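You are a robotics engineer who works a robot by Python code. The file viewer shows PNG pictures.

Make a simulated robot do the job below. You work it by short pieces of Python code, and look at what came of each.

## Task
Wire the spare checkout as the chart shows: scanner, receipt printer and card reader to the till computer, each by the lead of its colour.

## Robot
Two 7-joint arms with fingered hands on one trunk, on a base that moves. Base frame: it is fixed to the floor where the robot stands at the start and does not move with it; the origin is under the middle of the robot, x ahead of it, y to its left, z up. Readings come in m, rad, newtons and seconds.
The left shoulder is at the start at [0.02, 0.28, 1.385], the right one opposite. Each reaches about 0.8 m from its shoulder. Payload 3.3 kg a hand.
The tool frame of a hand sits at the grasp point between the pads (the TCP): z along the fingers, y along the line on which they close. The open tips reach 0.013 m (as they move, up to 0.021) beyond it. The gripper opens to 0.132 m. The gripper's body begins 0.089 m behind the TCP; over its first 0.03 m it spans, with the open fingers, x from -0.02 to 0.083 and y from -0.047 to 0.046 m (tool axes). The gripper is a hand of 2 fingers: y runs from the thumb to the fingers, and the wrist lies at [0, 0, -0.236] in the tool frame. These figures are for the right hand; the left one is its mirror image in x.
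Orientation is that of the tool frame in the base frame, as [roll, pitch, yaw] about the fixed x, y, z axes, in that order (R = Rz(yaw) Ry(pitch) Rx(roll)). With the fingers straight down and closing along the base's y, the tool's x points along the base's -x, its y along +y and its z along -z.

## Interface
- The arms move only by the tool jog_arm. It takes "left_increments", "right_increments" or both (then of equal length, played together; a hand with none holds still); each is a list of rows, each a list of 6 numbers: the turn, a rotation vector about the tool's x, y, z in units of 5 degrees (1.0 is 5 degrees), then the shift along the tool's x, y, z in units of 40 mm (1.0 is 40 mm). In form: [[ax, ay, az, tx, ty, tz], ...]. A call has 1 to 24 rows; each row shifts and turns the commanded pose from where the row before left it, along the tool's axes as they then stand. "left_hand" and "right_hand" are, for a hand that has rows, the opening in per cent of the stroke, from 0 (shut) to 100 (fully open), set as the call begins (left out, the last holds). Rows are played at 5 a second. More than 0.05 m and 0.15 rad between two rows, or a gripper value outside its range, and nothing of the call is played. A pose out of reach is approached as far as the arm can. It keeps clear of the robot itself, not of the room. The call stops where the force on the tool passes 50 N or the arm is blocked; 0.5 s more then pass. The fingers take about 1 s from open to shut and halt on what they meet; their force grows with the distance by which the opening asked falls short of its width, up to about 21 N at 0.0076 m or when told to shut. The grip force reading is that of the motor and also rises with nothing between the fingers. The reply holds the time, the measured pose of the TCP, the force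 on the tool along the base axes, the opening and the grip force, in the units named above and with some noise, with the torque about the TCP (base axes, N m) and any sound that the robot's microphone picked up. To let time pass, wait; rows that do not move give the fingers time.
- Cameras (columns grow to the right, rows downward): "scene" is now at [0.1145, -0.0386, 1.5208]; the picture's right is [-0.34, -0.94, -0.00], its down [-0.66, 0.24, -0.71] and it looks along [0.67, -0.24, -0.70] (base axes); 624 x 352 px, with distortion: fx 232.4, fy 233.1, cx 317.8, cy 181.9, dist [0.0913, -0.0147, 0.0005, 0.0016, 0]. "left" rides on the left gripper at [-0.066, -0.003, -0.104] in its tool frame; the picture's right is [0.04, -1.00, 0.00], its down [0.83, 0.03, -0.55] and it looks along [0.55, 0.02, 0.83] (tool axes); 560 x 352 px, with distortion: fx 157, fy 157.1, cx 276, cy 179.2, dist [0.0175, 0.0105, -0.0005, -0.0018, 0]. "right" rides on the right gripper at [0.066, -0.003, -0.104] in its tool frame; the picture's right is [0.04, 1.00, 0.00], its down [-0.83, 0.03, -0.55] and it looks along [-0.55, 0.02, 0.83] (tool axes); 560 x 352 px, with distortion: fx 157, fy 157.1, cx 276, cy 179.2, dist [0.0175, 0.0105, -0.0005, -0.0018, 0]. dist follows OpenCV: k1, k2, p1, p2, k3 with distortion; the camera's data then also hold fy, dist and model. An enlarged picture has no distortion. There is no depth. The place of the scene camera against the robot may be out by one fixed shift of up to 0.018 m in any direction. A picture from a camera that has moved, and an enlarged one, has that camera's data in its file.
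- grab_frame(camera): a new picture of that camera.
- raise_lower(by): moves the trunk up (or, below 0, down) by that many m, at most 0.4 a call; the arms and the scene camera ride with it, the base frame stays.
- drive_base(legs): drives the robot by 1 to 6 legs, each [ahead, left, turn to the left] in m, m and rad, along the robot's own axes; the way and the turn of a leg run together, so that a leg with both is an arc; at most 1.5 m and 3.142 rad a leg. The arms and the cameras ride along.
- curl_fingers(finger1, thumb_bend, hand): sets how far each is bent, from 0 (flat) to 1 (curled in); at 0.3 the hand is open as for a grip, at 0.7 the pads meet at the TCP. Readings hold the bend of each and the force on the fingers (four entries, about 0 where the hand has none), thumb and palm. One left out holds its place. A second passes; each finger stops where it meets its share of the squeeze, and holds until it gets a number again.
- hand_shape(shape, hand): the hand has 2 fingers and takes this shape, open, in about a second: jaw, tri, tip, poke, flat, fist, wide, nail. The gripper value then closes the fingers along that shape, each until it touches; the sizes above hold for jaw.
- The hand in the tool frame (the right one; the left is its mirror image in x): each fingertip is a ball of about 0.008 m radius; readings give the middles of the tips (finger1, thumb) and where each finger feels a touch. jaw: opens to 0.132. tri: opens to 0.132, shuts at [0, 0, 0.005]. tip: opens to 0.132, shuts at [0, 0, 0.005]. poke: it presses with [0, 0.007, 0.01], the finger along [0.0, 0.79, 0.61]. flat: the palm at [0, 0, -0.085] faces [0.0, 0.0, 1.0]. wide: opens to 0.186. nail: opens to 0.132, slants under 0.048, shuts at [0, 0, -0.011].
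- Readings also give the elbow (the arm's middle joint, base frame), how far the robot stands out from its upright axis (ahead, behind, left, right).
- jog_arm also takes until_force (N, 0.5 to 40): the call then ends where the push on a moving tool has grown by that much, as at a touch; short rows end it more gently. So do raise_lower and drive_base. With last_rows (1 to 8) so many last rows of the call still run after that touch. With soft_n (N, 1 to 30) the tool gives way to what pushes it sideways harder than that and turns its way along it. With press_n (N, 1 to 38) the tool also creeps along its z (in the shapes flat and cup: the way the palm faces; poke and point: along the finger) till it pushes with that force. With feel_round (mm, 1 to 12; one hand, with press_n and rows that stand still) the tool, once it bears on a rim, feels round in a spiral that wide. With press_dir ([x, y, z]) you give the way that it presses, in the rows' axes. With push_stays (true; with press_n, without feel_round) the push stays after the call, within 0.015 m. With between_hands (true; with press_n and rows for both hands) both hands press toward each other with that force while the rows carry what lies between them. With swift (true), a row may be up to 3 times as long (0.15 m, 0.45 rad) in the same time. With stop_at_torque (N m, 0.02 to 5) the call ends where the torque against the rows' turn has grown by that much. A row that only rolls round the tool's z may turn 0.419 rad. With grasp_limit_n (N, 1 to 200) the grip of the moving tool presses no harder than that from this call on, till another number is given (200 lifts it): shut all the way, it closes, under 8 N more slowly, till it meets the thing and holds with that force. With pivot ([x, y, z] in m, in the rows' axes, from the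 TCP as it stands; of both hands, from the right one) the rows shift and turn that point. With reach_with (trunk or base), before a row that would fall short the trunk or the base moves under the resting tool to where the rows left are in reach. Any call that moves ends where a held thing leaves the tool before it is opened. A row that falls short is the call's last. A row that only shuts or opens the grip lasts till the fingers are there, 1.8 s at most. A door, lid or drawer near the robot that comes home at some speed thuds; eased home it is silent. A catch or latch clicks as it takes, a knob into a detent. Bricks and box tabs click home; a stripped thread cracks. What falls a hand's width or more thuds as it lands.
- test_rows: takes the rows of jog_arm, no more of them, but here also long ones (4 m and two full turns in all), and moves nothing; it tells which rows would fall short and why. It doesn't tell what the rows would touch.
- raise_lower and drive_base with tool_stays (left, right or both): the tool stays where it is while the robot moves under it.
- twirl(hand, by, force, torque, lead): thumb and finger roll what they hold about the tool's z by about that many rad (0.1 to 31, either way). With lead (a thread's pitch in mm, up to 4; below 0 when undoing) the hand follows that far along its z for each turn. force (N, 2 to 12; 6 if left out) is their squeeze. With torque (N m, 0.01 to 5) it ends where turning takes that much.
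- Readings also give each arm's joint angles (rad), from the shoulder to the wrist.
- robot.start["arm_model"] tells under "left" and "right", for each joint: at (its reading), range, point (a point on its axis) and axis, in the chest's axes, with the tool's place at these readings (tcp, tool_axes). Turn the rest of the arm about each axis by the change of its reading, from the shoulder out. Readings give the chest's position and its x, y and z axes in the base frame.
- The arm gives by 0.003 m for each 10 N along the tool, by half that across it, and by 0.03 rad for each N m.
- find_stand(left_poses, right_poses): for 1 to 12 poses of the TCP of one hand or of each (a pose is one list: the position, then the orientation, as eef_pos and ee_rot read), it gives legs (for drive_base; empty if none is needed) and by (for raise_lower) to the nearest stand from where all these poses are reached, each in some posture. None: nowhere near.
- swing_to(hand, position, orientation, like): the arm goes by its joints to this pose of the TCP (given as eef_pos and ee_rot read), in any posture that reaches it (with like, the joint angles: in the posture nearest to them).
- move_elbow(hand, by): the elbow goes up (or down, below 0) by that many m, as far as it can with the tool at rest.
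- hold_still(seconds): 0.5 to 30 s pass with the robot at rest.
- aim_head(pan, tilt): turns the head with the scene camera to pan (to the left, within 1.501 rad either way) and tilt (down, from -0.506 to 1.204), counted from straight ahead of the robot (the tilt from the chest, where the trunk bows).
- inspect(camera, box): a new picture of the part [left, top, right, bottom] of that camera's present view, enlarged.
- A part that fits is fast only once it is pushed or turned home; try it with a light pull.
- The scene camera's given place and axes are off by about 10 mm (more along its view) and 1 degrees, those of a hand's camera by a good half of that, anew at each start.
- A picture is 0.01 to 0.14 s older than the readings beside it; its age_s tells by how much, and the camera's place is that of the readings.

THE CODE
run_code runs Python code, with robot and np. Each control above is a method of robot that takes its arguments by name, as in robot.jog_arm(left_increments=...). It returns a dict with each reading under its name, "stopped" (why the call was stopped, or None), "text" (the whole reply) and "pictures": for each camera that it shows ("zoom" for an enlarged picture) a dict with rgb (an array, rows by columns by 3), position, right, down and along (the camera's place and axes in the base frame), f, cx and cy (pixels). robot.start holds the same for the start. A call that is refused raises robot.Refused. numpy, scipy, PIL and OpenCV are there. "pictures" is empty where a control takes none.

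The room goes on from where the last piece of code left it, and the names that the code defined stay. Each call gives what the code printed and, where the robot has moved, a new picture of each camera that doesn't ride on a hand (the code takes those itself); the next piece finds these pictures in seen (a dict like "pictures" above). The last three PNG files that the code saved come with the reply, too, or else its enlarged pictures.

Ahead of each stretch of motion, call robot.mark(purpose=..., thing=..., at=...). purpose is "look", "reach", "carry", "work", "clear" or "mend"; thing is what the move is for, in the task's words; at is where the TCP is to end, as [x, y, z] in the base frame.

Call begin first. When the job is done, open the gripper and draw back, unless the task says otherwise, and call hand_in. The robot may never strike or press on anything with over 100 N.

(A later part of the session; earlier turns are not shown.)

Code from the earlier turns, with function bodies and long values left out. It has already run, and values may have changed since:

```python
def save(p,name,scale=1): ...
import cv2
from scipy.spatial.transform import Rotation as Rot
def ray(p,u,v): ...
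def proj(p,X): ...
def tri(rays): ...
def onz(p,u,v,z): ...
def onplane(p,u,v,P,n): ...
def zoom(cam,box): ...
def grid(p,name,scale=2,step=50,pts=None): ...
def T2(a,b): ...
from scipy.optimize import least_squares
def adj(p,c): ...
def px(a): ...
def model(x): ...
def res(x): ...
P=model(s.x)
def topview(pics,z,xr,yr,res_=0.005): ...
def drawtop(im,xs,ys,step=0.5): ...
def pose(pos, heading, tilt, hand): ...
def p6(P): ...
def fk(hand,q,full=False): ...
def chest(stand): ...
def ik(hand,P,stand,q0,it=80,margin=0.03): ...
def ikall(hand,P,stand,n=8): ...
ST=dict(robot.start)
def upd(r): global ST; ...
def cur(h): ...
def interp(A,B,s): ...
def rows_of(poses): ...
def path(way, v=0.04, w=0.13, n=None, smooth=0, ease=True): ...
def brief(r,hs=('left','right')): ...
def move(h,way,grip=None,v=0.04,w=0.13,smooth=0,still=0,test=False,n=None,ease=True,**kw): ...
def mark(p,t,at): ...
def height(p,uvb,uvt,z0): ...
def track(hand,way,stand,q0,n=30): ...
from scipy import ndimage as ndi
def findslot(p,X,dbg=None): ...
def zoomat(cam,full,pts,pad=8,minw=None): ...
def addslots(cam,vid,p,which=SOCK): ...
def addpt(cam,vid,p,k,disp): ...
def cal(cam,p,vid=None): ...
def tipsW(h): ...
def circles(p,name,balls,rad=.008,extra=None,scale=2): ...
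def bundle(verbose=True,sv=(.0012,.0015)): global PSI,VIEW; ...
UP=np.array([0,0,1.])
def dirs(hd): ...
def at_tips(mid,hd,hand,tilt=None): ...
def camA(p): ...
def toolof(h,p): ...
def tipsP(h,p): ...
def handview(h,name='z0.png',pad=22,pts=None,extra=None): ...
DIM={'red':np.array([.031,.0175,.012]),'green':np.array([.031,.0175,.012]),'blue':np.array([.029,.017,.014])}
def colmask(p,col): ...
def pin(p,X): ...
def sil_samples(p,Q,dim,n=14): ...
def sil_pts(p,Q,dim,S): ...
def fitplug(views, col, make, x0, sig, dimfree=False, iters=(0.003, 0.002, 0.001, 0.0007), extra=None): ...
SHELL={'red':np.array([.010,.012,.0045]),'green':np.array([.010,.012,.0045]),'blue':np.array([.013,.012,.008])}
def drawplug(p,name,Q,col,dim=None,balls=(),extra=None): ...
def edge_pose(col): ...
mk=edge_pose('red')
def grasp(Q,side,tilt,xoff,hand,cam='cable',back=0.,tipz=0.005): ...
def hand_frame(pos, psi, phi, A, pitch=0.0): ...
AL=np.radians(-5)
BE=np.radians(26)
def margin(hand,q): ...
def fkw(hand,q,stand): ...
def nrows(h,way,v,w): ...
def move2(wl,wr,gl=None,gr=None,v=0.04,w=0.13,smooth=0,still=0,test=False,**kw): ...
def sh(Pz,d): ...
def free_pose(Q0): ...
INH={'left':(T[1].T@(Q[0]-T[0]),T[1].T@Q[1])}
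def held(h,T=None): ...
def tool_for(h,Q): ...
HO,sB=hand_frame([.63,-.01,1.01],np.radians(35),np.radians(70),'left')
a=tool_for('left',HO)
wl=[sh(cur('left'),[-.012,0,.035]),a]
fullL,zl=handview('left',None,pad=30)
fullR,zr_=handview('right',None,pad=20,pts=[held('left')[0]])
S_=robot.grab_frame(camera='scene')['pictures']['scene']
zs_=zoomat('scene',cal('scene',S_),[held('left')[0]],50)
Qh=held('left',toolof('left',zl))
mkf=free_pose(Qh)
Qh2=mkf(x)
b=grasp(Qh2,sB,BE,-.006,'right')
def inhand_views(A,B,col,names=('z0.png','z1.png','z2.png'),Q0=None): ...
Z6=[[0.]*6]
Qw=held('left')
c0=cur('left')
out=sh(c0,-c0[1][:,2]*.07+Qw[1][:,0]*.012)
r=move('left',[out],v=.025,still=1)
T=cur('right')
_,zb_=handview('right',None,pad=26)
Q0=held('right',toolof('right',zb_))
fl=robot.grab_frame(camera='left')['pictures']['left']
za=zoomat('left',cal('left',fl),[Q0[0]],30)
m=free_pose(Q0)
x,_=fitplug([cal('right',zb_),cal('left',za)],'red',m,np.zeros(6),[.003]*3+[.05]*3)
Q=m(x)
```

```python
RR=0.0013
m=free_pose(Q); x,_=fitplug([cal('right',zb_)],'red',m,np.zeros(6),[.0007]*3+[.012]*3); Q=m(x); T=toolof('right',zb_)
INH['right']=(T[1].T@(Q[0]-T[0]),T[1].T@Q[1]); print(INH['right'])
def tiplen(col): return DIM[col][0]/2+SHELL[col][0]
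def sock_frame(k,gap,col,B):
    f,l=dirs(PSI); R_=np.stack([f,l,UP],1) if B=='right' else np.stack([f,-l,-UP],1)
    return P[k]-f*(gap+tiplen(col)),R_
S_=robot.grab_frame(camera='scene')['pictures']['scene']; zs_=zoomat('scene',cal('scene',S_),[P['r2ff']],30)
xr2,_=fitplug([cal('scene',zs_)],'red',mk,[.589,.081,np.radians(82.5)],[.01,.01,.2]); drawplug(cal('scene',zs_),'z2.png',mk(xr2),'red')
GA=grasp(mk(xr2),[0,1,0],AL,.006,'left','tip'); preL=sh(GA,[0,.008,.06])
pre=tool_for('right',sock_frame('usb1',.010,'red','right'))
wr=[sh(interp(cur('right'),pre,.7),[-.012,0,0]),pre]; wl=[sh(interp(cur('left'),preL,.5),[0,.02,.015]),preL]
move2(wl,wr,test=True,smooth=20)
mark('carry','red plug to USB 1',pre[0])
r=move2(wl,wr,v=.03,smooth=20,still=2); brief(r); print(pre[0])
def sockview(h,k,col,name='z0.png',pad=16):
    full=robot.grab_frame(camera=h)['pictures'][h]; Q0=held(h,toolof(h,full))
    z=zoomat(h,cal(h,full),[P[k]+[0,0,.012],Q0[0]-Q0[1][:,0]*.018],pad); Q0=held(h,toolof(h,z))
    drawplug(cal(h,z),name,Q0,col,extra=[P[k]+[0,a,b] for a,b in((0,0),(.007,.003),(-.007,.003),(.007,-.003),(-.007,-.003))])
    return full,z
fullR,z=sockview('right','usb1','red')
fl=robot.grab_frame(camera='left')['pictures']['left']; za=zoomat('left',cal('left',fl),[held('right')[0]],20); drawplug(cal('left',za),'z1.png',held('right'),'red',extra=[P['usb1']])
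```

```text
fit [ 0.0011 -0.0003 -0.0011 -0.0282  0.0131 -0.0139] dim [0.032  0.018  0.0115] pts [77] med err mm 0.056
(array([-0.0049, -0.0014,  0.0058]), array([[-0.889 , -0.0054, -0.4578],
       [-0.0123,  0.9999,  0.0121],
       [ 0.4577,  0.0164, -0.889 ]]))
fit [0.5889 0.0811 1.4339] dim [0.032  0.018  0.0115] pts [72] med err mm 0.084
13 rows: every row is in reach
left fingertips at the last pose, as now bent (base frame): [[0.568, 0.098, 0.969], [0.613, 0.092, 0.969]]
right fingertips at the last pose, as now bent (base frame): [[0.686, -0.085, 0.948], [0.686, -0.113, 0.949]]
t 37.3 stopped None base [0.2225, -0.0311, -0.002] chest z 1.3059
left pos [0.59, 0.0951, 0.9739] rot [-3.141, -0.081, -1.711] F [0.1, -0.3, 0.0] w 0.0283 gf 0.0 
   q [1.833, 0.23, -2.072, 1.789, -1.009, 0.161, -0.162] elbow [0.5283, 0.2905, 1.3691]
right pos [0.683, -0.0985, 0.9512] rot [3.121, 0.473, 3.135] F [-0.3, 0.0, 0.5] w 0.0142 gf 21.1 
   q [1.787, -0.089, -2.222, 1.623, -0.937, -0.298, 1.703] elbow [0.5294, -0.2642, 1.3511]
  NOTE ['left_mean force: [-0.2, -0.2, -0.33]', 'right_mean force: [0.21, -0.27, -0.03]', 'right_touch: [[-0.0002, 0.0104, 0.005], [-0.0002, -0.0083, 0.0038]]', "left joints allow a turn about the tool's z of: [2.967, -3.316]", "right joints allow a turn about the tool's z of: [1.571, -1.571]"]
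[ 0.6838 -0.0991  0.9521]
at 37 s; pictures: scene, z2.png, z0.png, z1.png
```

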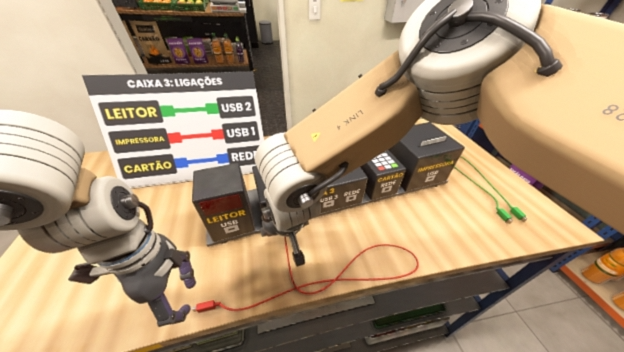

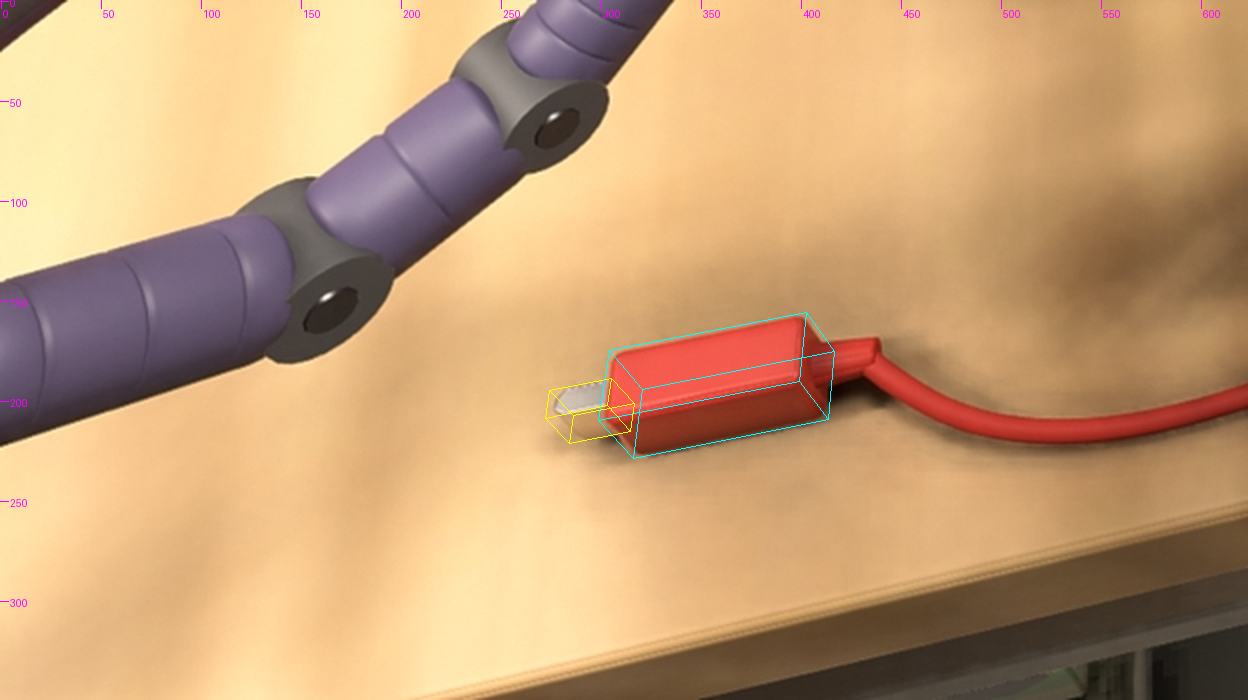

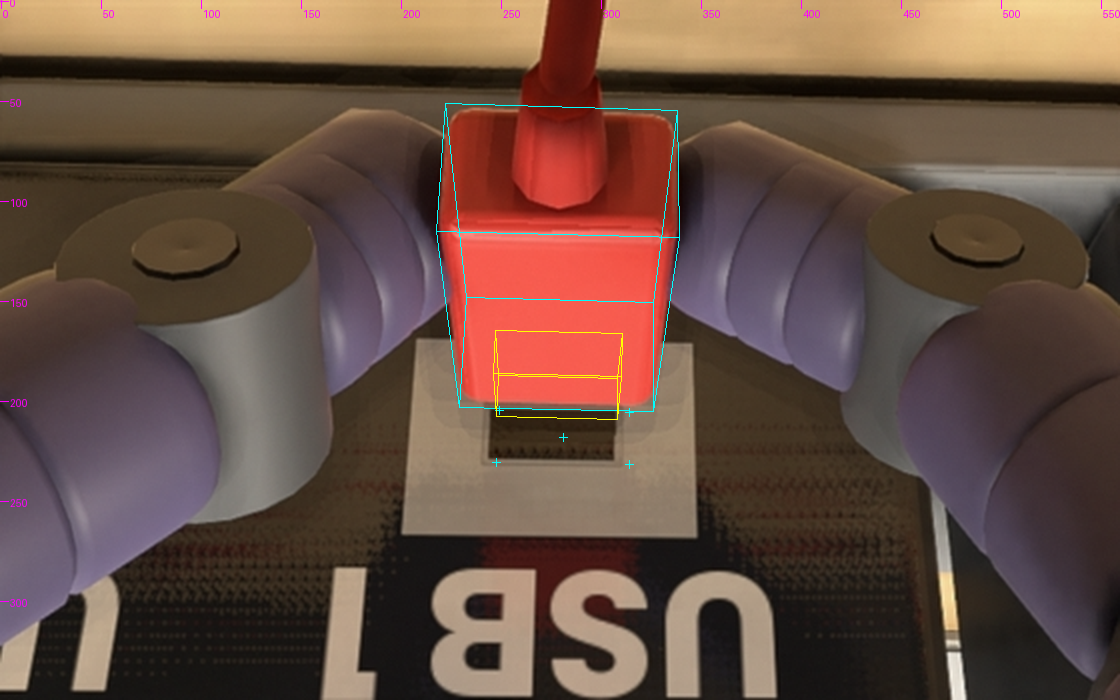

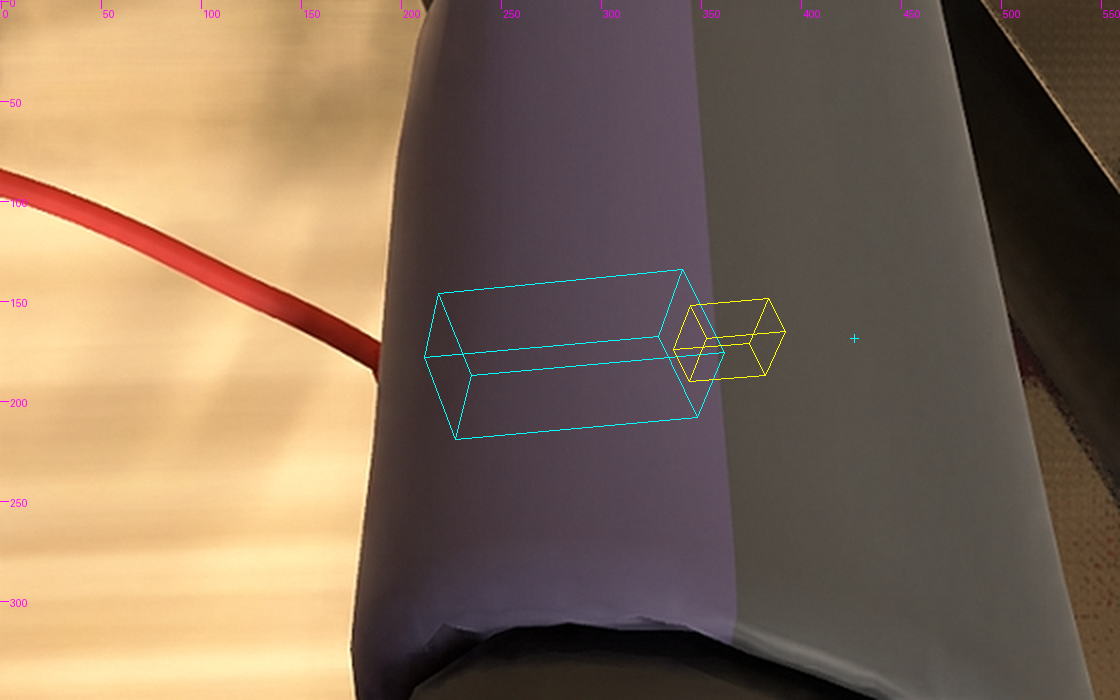

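```python
p=cal('right',z); f,l=dirs(PSI)
cs=np.array([onplane(p,*px(uv),P['usb1'],f) for uv in [(416,339),(692,343),(697,538),(402,535)]]); print(cs,cs.mean(0)-P['usb1'],np.ptp(cs,axis=0))
print([onplane(p,*px(uv),P['usb1'],f)-cs.mean(0) for uv in [(488,459),(615,461),(483,464),(621,466)]])
FR={'usb':np.array([np.ptp(cs[:,1]),np.ptp(cs[:,2])])}
def fitframe(p,k,size,freex=False,freesize=False):
    im=np.asarray(p['rgb']).astype(float); g=cv2.GaussianBlur(im[...,1]*.5+im[...,2]*.5,(0,0),.6); f,l=dirs(PSI)
    x=np.r_[0,0,0,0.,size]; x0=x.copy()
    def geo(x):
        L=l*np.cos(x[3])+UP*np.sin(x[3]); U=np.cross(f,L); c=P[k]+f*x[0]+l*x[1]+UP*x[2]; X=[];N=[]
        for t in np.linspace(-.9,.9,25):
            for s in(-1,1):
                X+=[c+L*t*x[4]/2+U*s*x[5]/2,c+U*t*x[5]/2+L*s*x[4]/2]; N+=[U*s,L*s]
        return c,np.array(X),np.array(N),L,U
    for rad in(.0035,.0015,.0008):
        c,X,N,L,U=geo(x); uv,_=pin(p,X); d=pin(p,X+N*1e-3)[0]-uv; ss=np.linspace(-rad,rad,41)*1e3; keep=[];tg=[]
        ref=[]
        for i in range(len(X)):
            Ln=uv[i]+ss[:,None]*d[i]
            if Ln.min()<1 or Ln[:,0].max()>g.shape[1]-2 or Ln[:,1].max()>g.shape[0]-2: continue
            v=ndi.map_coordinates(g,[Ln[:,1],Ln[:,0]],order=1); dv=-np.diff(v); j=int(np.argmax(dv))
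            if j<3 or j>36 or v[max(j-6,0)]-v[min(j+7,40)]<22: continue
            w=np.maximum(dv[j-3:j+4],0); s=(w@(ss[j-3:j+4]+(ss[1]-ss[0])/2))/w.sum(); keep.append(i); tg.append(uv[i]+d[i]*s)
        tg=np.array(tg); dd=d[keep]; T_=np.cross(N[keep],f); e=pin(p,X[keep]+T_*1e-3)[0]-uv[keep]; nn=np.stack([e[:,1],-e[:,0]],1); nn/=np.abs(np.sum(nn*dd,1))[:,None]
        sg=np.r_[.003 if freex else 1e-5,.004,.004,.03,[.003 if freesize else 1e-5]*2]
        s=least_squares(lambda y:np.r_[np.sum((pin(p,geo(y)[1][keep])[0]-tg)*nn,1)/.1,(y-x0)/sg],x,loss='cauchy',x_scale='jac'); x=s.x
    c,X,N,L,U=geo(x); print('frame',k,x,'n',len(keep),'med',round(float(np.median(np.abs(s.fun)))*.1,3)); return c,np.stack([f,L,U],1),x
def relerr(h,k,col,z,size,name='z0.png'):
    p=cal(h,z); T=toolof(h,z); Q0=held(h,T); m=free_pose(Q0)
    x,_=fitplug([p],col,m,np.zeros(6),[.0007]*3+[.012]*3,iters=(.002,.001,.0007)); Q=m(x)
    c,Rs,_=fitframe(p,k,size)
    tip=Q[0]+Q[1][:,0]*tiplen(col); Rq=Q[1] if Q[1][2,2]>0 else Q[1]@np.diag([1,-1,-1])
    e=Rs.T@(tip-c); a=Rot.from_matrix(Rs.T@Rq).as_rotvec()
    print('tip rel. slot mm',e*1e3,'roll,pitch,yaw deg',np.degrees(a))
    drawplug(p,name,Q,col,extra=[c+Rs@[0,a_*size[0]/2,b_*size[1]/2] for a_,b_ in((0,0),(1,1),(1,-1),(-1,1),(-1,-1))])
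    return Q,tip,c,Rs,Rq
c,Rs,x=fitframe(p,'usb1',FR['usb'],freesize=True); FR['usb']=x[4:6].copy()
Q,tip,c,Rs,Rq=relerr('right','usb1','red',z,FR['usb'])
```

```text
[[ 0.7268 -0.1171  0.9378]
 [ 0.727  -0.0867  0.9377]
 [ 0.727  -0.0867  0.9602]
 [ 0.7268 -0.117   0.9602]] [-0.     -0.0012 -0.0002] [0.0002 0.0304 0.0225]
[array([-0.    , -0.0067,  0.0028]), array([0.    , 0.0067, 0.0028]), array([-0.    , -0.0072,  0.0034]), array([0.0001, 0.0073, 0.0034])]
frame usb1 [-0.     -0.0012 -0.0003  0.0011  0.0304  0.0226] n 80 med 0.043
fit [-0.0017  0.      0.0009 -0.0033  0.0015  0.0018] dim [0.032  0.018  0.0115] pts [78] med err mm 0.051
frame usb1 [ 0.     -0.0012 -0.0002  0.0005  0.0304  0.0226] n 80 med 0.037
tip rel. slot mm [-12.7361   0.6394   1.4629] roll,pitch,yaw deg [ 0.0685  0.0593 -0.096 ]
at 37 s; pictures: z0.png
```

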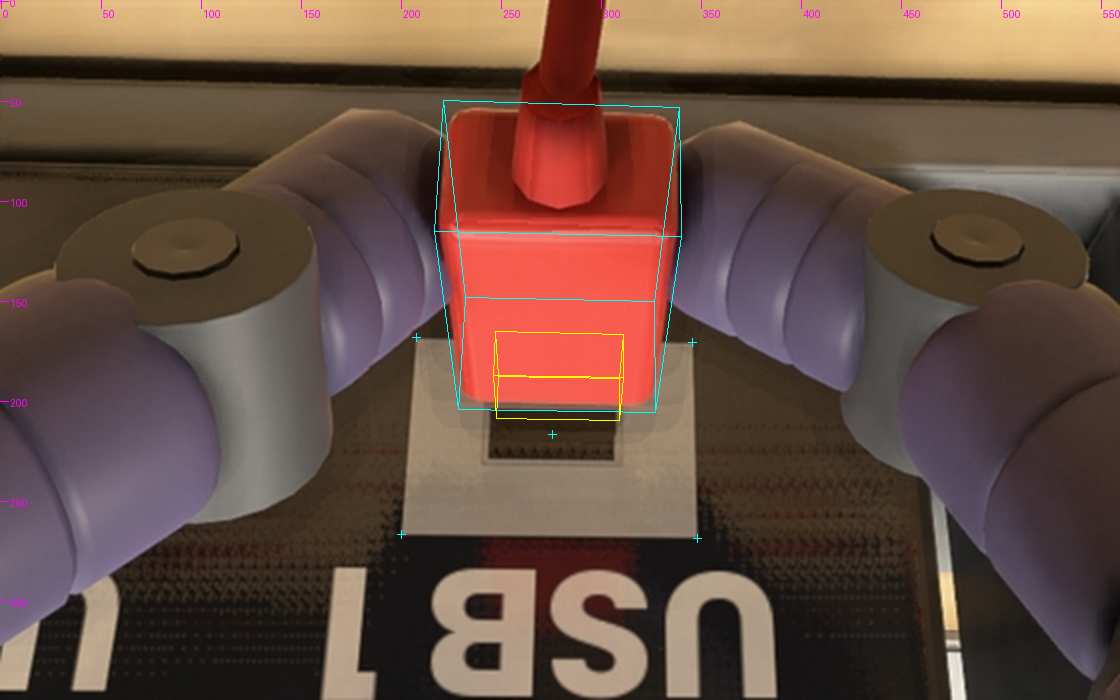

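```python
T=toolof('right',z); INH['right']=(T[1].T@(Q[0]-T[0]),T[1].T@Q[1])
def rel_rows(h,ds):
    R_=cur(h)[1]; return [[0.,0.,0.]+[float(a) for a in R_.T@np.array(d)/.04] for d in ds]
def depth(h,k,col):
    Q_=held(h); return (Q_[0]+Q_[1][:,0]*tiplen(col)-P[k])*1e3
f,l=dirs(PSI); corr=-l*.0006-UP*.0013
mark('work','red plug into USB 1',cur('right')[0]+f*.023+corr)
r=upd(robot.jog_arm(right_increments=rel_rows('right',[f*.004+corr]+[f*.004]+[f*.002]*8),until_force=8)); brief(r,['right']); print(depth('right','usb1','red'),r['right_wrist_torque'])
fullR,z=sockview('right','usb1','red')
```

```text
t 39.6 stopped stopped in row 9 (right hand): the force on the tool changed by as much as was asked; the commanded pose now lies on the row's line, as far along as the tool got base [0.2225, -0.0311, -0.002] chest z 1.3043
right pos [0.6995, -0.0997, 0.9514] rot [3.12, 0.467, 3.138] F [-2.2, -1.0, 0.3] w 0.0143 gf 20.9 
   q [1.745, -0.058, -2.169, 1.541, -0.963, -0.286, 1.602] elbow [0.532, -0.2713, 1.34]
  NOTE ['right_touch: [[0.0004, 0.0106, 0.0044], [0.0004, -0.0072, 0.0043]]', "right joints allow a turn about the tool's z of: [1.745, -4.712]", "stopped in row 9 (right hand): the force on the tool changed by as much as was asked; the commanded pose now lies on the row's line, as far along as the tool got"]
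[ 3.9303 -0.3754 -0.0457] [0.0, -0.03, -0.01]
at 40 s; pictures: scene, z0.png
```

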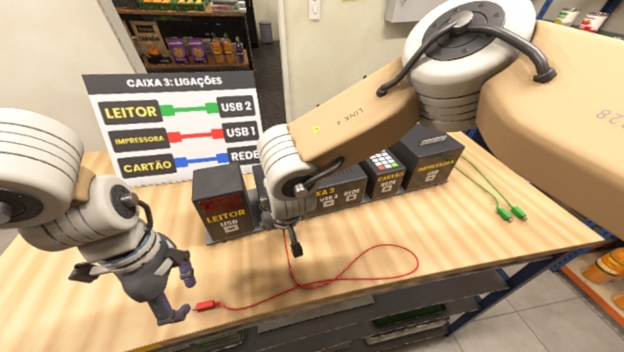

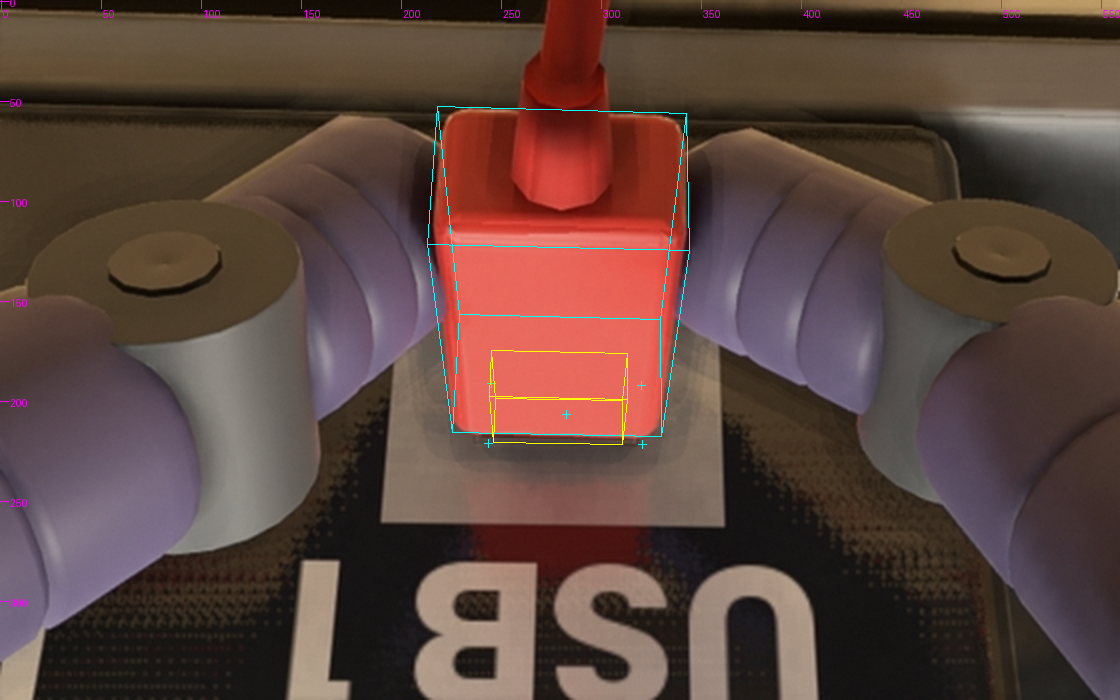

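```python
Q,tip,c,Rs,Rq=relerr('right','usb1','red',z,FR['usb'],'z1.png')
mark('work','red plug into USB 1',cur('right')[0]+f*.007)
r=upd(robot.jog_arm(right_increments=rel_rows('right',[f*.0015]*9),until_force=16)); brief(r,['right']); print(depth('right','usb1','red'),r['right_wrist_torque'])
fullR,z=sockview('right','usb1','red')
```

```text
fit [-0.0003  0.      0.0003  0.0024 -0.0581 -0.006 ] dim [0.032  0.018  0.0115] pts [78] med err mm 0.051
frame usb1 [-0.     -0.0009 -0.0005  0.0008  0.0305  0.0226] n 64 med 0.04
tip rel. slot mm [1.9917 0.0459 1.9943] roll,pitch,yaw deg [ 0.2228 -2.8802 -0.3179]
t 41.5 stopped None base [0.2224, -0.0311, -0.002] chest z 1.305
right pos [0.706, -0.0997, 0.951] rot [3.129, 0.463, -3.139] F [-16.8, -1.5, -0.7] w 0.0148 gf 20.9 
   q [1.738, -0.063, -2.173, 1.494, -0.951, -0.262, 1.56] elbow [0.5314, -0.2702, 1.336]
  NOTE ['right_touch: [[-0.0003, 0.0101, 0.004], [0.0006, -0.0076, 0.0042]]', "right joints allow a turn about the tool's z of: [1.92, -4.712]", 'heard: snap']
[10.4237 -0.3271 -0.5606] [-0.01, 0.05, -0.01]
at 42 s; pictures: scene, z1.png, z0.png
```

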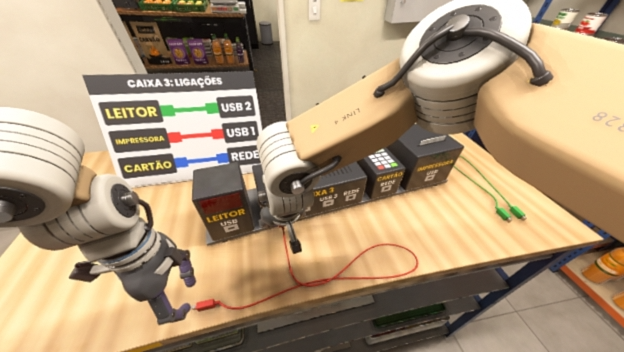

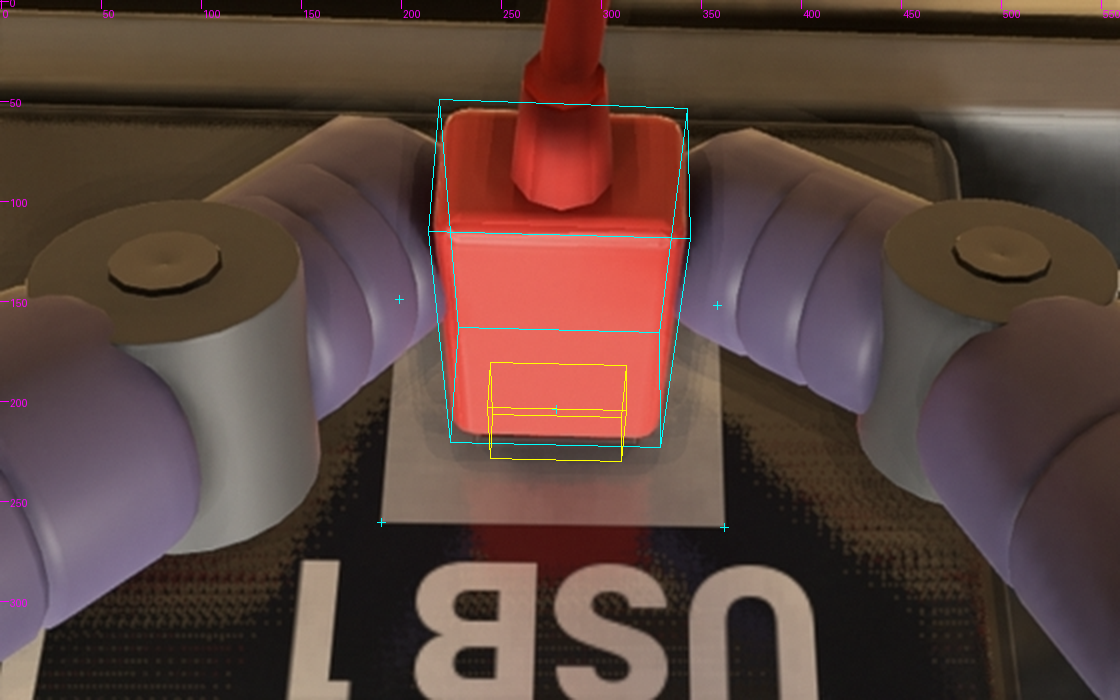

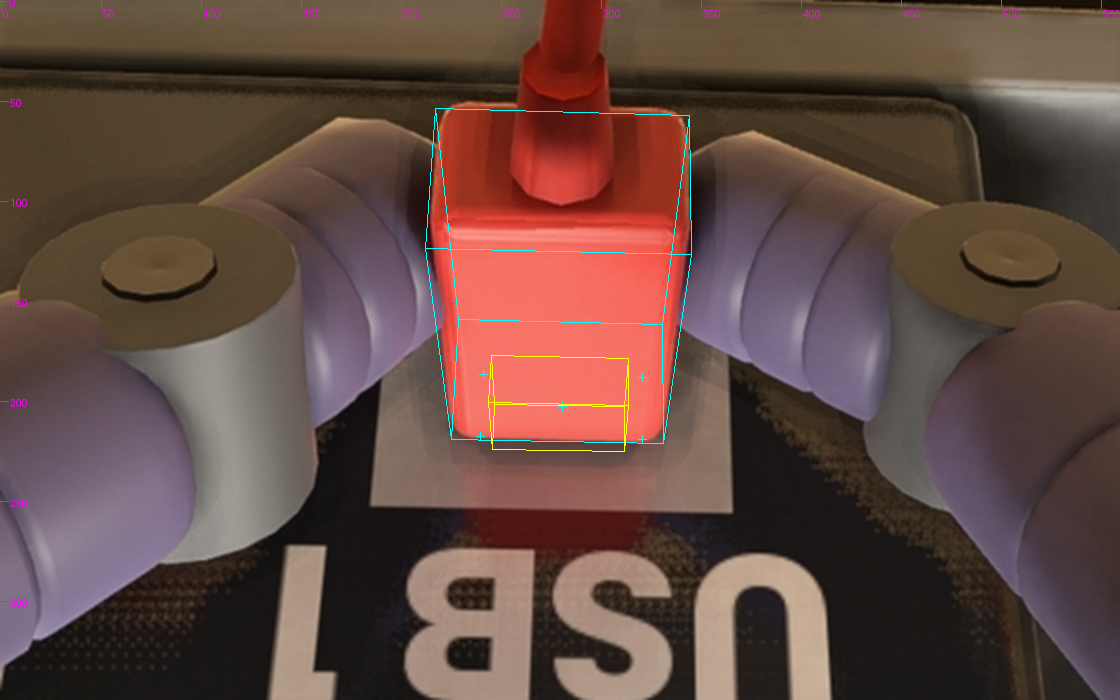

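```python
c,Rs,x=fitframe(cal('right',z),'usb1',FR['usb'],freex=True)
mark('work','red plug in USB 1 (light pull)',cur('right')[0]-f*.002)
r=upd(robot.jog_arm(right_increments=rel_rows('right',[-f*.002]*4)+Z6*2)); brief(r,['right']); print(depth('right','usb1','red'))
fullR,z=sockview('right','usb1','red'); c,Rs,x=fitframe(cal('right',z),'usb1',FR['usb'],freex=True)
```

```text
frame usb1 [-0.0008 -0.0006 -0.0013  0.0004  0.0304  0.0226] n 56 med 0.028
t 42.9 stopped None base [0.2225, -0.0311, -0.002] chest z 1.3046
right pos [0.7042, -0.1002, 0.9505] rot [3.123, 0.473, 3.138] F [-3.9, 0.0, 1.6] w 0.0149 gf 21.1 
   q [1.74, -0.059, -2.168, 1.52, -0.96, -0.286, 1.583] elbow [0.5314, -0.2702, 1.336]
  NOTE ['left_mean force: [-0.36, -0.1, -0.08]', 'right_mean force: [-4.4, 0.02, 1.24]', 'right_touch: [[-0.0001, 0.0095, 0.0039], [0.0001, -0.0081, 0.004]]', "right joints allow a turn about the tool's z of: [1.745, -4.712]"]
[ 8.6417 -0.9239 -0.7544]
frame usb1 [-0.0001 -0.0013  0.0004  0.0014  0.0304  0.0226] n 56 med 0.028
at 43 s; pictures: scene, z0.png
```

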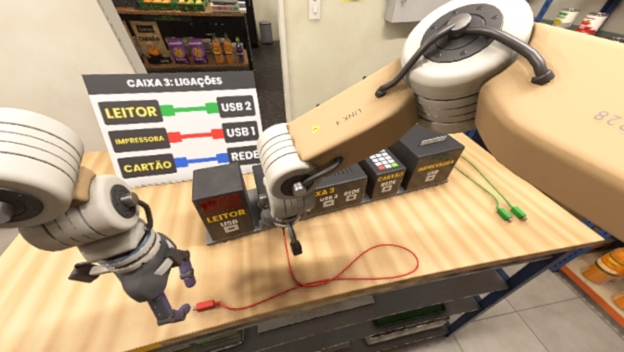

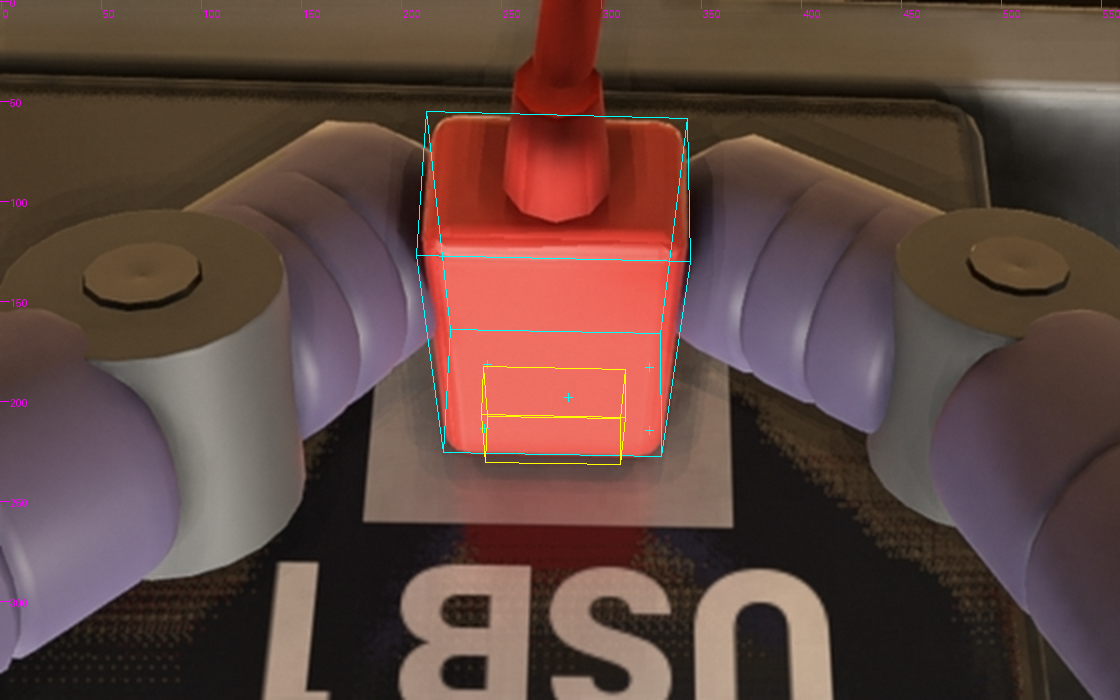

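```python
r=upd(robot.jog_arm(right_increments=rel_rows('right',[-f*.0016]*3)+Z6*2)); brief(r,['right']); print(depth('right','usb1','red'))
fullR,z=sockview('right','usb1','red'); c,Rs,x=fitframe(cal('right',z),'usb1',FR['usb'],freex=True)
```

```text
t 44.0 stopped None base [0.2225, -0.0311, -0.002] chest z 1.3057
right pos [0.702, -0.0985, 0.9521] rot [3.124, 0.48, 3.136] F [5.6, 1.1, 0.1] w 0.0149 gf 21.1 
   q [1.744, -0.058, -2.164, 1.539, -0.97, -0.3, 1.6] elbow [0.5337, -0.273, 1.3388]
  NOTE ['left_mean force: [-0.43, -0.01, 0.37]', 'right_mean force: [5.81, 0.79, 0.91]', 'right_touch: [[-0.0002, 0.0099, 0.0055], [-0.0002, -0.0082, 0.0035]]', "right joints allow a turn about the tool's z of: [1.745, -4.712]"]
[6.4522 0.6972 1.0661]
frame usb1 [ 0.0002 -0.0015 -0.0008  0.0005  0.0304  0.0226] n 55 med 0.027
at 44 s; pictures: scene, z0.png
```

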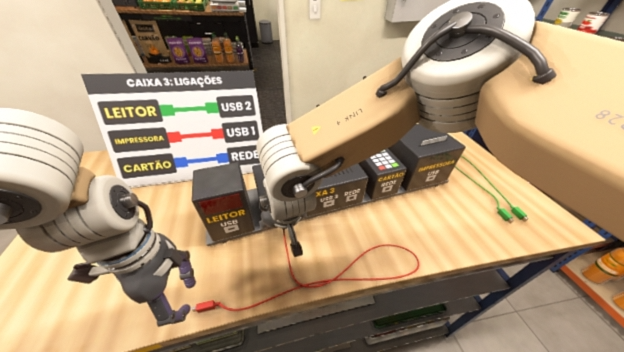

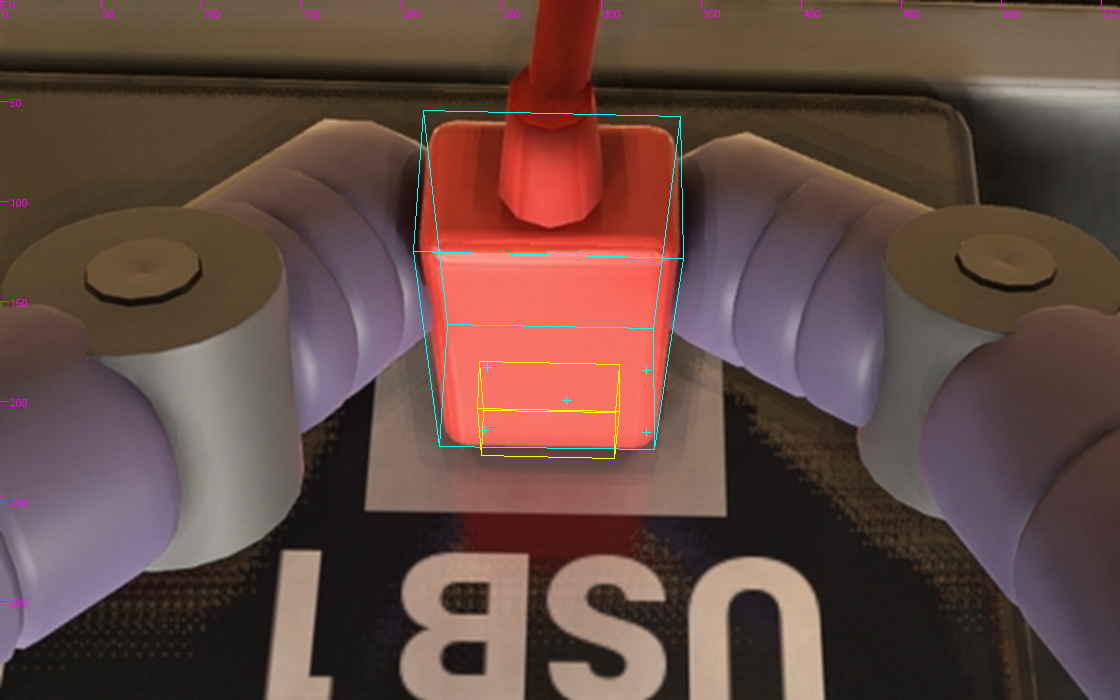

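```python
waitR=pose([.60,-.13,1.06],np.radians(25),BE,'right')
mark('clear','red plug in USB 1',waitR[0])
r=upd(robot.jog_arm(right_increments=rel_rows('right',[f*.0025]),right_hand=28)); brief(r,['right'])
c0=cur('right'); r=move('right',[sh(c0,-c0[1][:,2]*.045),waitR],v=.03,smooth=15); brief(r,['right'])
S_=robot.grab_frame(camera='scene')['pictures']['scene']; zs_=zoomat('scene',cal('scene',S_),[P['usb1']-f*.02],30)
drawplug(cal('scene',zs_),'z0.png',sock_frame('usb1',-.010,'red','right'),'red')
fr=robot.grab_frame(camera='right')['pictures']['right']; zr_=zoomat('right',cal('right',fr),[P['usb1']-f*.02],30); grid(zr_,'z1.png')
def table_fit(h,col,x0,name='z2.png',pad=22):
    fl=robot.grab_frame(camera=h)['pictures'][h]; m=edge_pose(col); Q0=m(x0)
    z=zoomat(h,cal(h,fl),[Q0[0]+Q0[1][:,0]*s for s in(-.026,.026)],pad)
    x,_=fitplug([cal(h,z)],col,m,x0,[.01,.01,.2],iters=(.005,.003,.0015,.0007)); drawplug(cal(h,z),name,m(x),col); return x
xr2=table_fit('left','red',xr2)
```

```text
t 44.7 stopped None base [0.2224, -0.0311, -0.002] chest z 1.3048
right pos [0.7018, -0.0985, 0.9518] rot [3.124, 0.475, 3.138] F [-0.3, 0.5, -0.5] w 0.021 gf 0.1 
   q [1.74, -0.058, -2.164, 1.529, -0.967, -0.291, 1.59] elbow [0.5338, -0.269, 1.3369]
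  NOTE ["right joints allow a turn about the tool's z of: [1.745, -4.712]"]
t 47.4 stopped None base [0.2225, -0.0311, -0.002] chest z 1.3045
right pos [0.6013, -0.1327, 1.0593] rot [3.136, 0.455, -2.713] F [0.4, 0.8, -0.6] w 0.0377 gf 0.0 
   q [2.084, 0.262, -2.014, 2.234, -1.0, -0.246, 1.485] elbow [0.5027, -0.3583, 1.4355]
  NOTE ["right joints allow a turn about the tool's z of: [1.571, -4.538]"]
fit [0.5887 0.0809 1.4457] dim [0.032  0.018  0.0115] pts [59] med err mm 0.1
at 47 s; pictures: scene, z0.png, z1.png, z2.png
```

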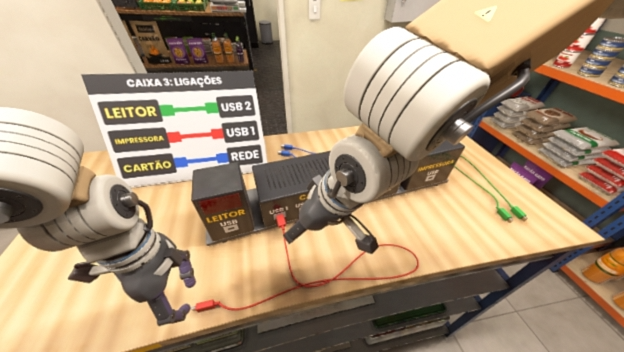

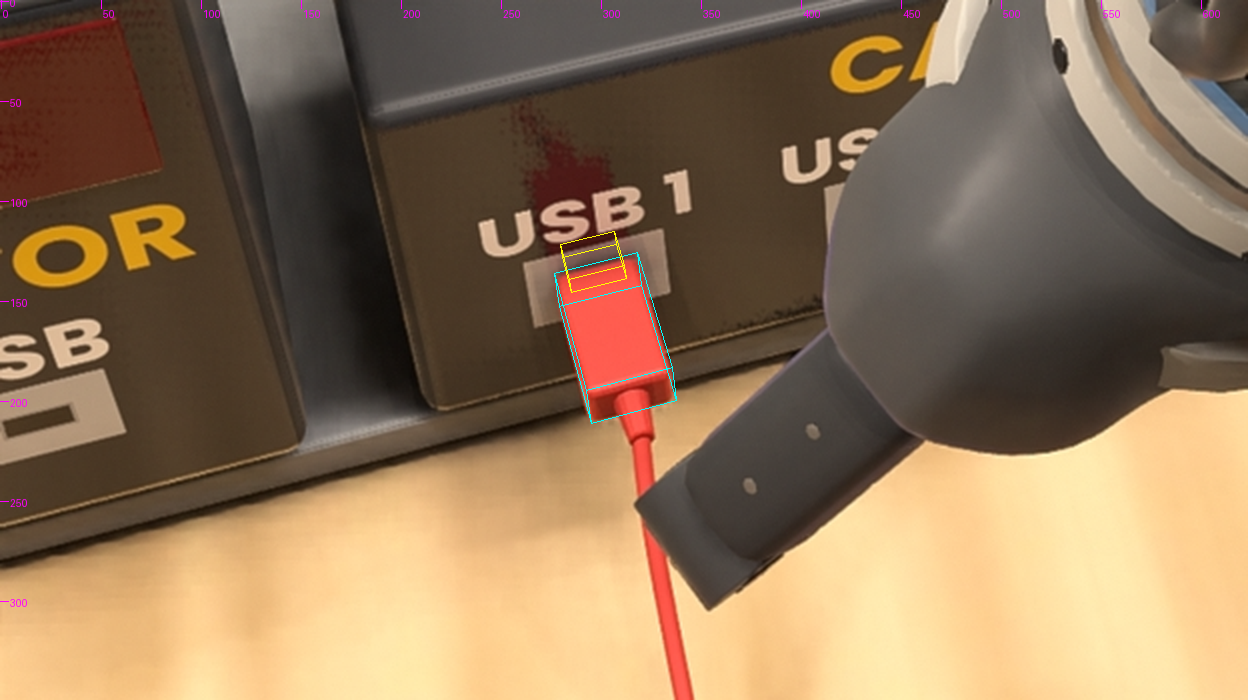

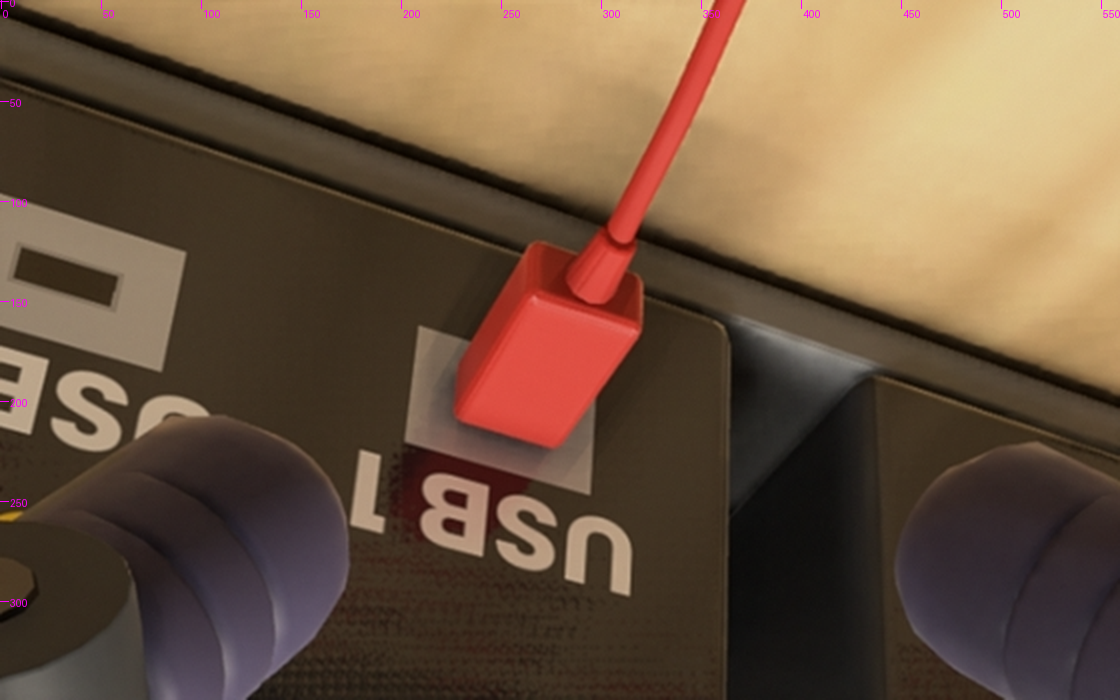

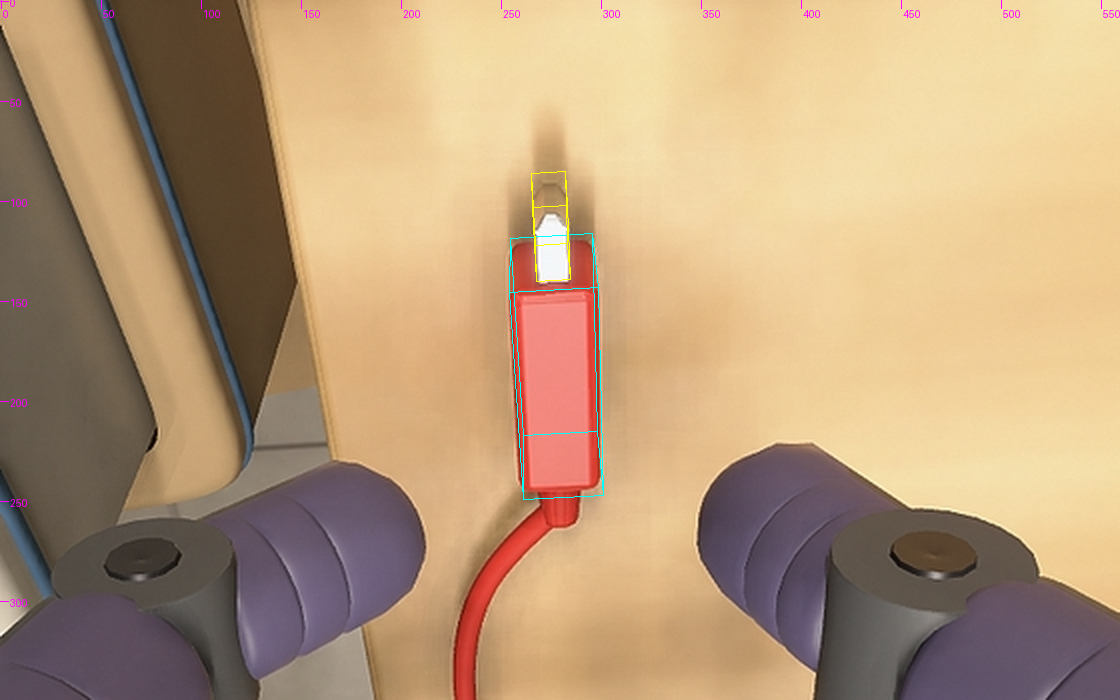

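```python
def descend(h,col,x,cam,dz=.0012,xo=.007,tilt=None,via=.025,lat=0.):
    m=edge_pose(col); f,l=dirs(x[2])
    G=sh(grasp(m(x),[0,1,0],AL if tilt is None else tilt,xo,h,cam),UP*dz+l*lat)
    mark('reach',col+' plug',G[0])
    r=move(h,[sh(G,UP*via),G],v=.022,smooth=10,still=1); brief(r,[h]); print(G[0])
    _,z=handview(h,None,pad=25); x,_=fitplug([cal(h,z)],col,m,x,[.01,.01,.2]); t=tipsP(h,z); Q=m(x)
    tp=[Q[1].T@(a-Q[0]) for a in t]; print('tips in plug frame',tp); drawplug(cal(h,z),'z0.png',Q,col,balls=t)
    return x,np.mean(tp,0)
def close_on(h,col,x,tp,xo=.007,yo=.001):
    m=edge_pose(col); Q=m(x); d=Q[1]@(np.array([xo,yo,0])-tp)
    if np.linalg.norm(d)<.002: d=d*0
    G=sh(cur(h),d); mark('reach',col+' plug',G[0])
    r=upd(robot.jog_arm(**{h+'_increments':rel_rows(h,[d])+Z6*2,h+'_hand':0},grasp_limit_n=14)); brief(r,[h]); print(r[h+'_finger forces'],r[h+'_fingertips'])
    _,z=handview(h,None,pad=25); x,_=fitplug([cal(h,z)],col,m,x,[.01,.01,.2]); Q=m(x); T=toolof(h,z)
    INH[h]=(T[1].T@(Q[0]-T[0]),T[1].T@Q[1]); print(INH[h],[Q[1].T@(a-Q[0]) for a in tipsP(h,z)]); drawplug(cal(h,z),'z1.png',Q,col,balls=tipsP(h,z))
    return x
xr2,tp=descend('left','red',xr2,'tip')
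assert abs(tp[2])<.004 and abs(tp[0]-.007)<.005 and abs(tp[1])<.004
xr2=close_on('left','red',xr2,tp)
```

```text
t 49.1 stopped None base [0.2225, -0.0311, -0.002] chest z 1.3049
left pos [0.5905, 0.0902, 0.9166] rot [-3.139, -0.091, -1.696] F [-0.5, -1.0, -0.3] w 0.0283 gf 0.1 
   q [1.691, 0.197, -2.122, 1.696, -0.942, 0.061, -0.208] elbow [0.5365, 0.2838, 1.3251]
  NOTE ["left joints allow a turn about the tool's z of: [2.967, -3.316]"]
[0.5897 0.0882 0.9152]
fit [0.5888 0.0809 1.4358] dim [0.032  0.018  0.0115] pts [64] med err mm 0.2
tips in plug frame [array([ 0.0087,  0.0024, -0.0226]), array([0.0088, 0.0023, 0.0223])]
t 50.2 stopped None base [0.2225, -0.0311, -0.002] chest z 1.305
left pos [0.59, 0.088, 0.9148] rot [-3.137, -0.091, -1.696] F [0.7, 0.2, 2.8] w 0.0067 gf 9.8 
   q [1.689, 0.192, -2.122, 1.691, -0.942, 0.059, -0.206] elbow [0.5387, 0.2827, 1.3249]
  NOTE ['left_mean force: [0.3, 0.31, 1.4]', 'left_touch: [[0.0002, 0.0086, 0.0059], [-0.0022, -0.0077, 0.0104]]', 'right_mean force: [0.3, -0.16, 0.03]', "left joints allow a turn about the tool's z of: [2.967, -3.316]"]
[1.9, 0.0, 0.1, 0.0, 3.7, 0.0] [[0.0, 0.0134, 0.0068], [0.0003, -0.0116, 0.0048]]
fit [0.5875 0.0815 1.4541] dim [0.032  0.018  0.0115] pts [51] med err mm 0.162
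(array([0.0064, 0.0015, 0.0061]), array([[-0.9957,  0.0922, -0.0093],
       [ 0.0089, -0.0043, -1.    ],
       [-0.0922, -0.9957,  0.0035]])) [array([ 0.0064, -0.0013, -0.0119]), array([0.0061, 0.0008, 0.0131])]
at 50 s; pictures: scene, z0.png, z1.png
```

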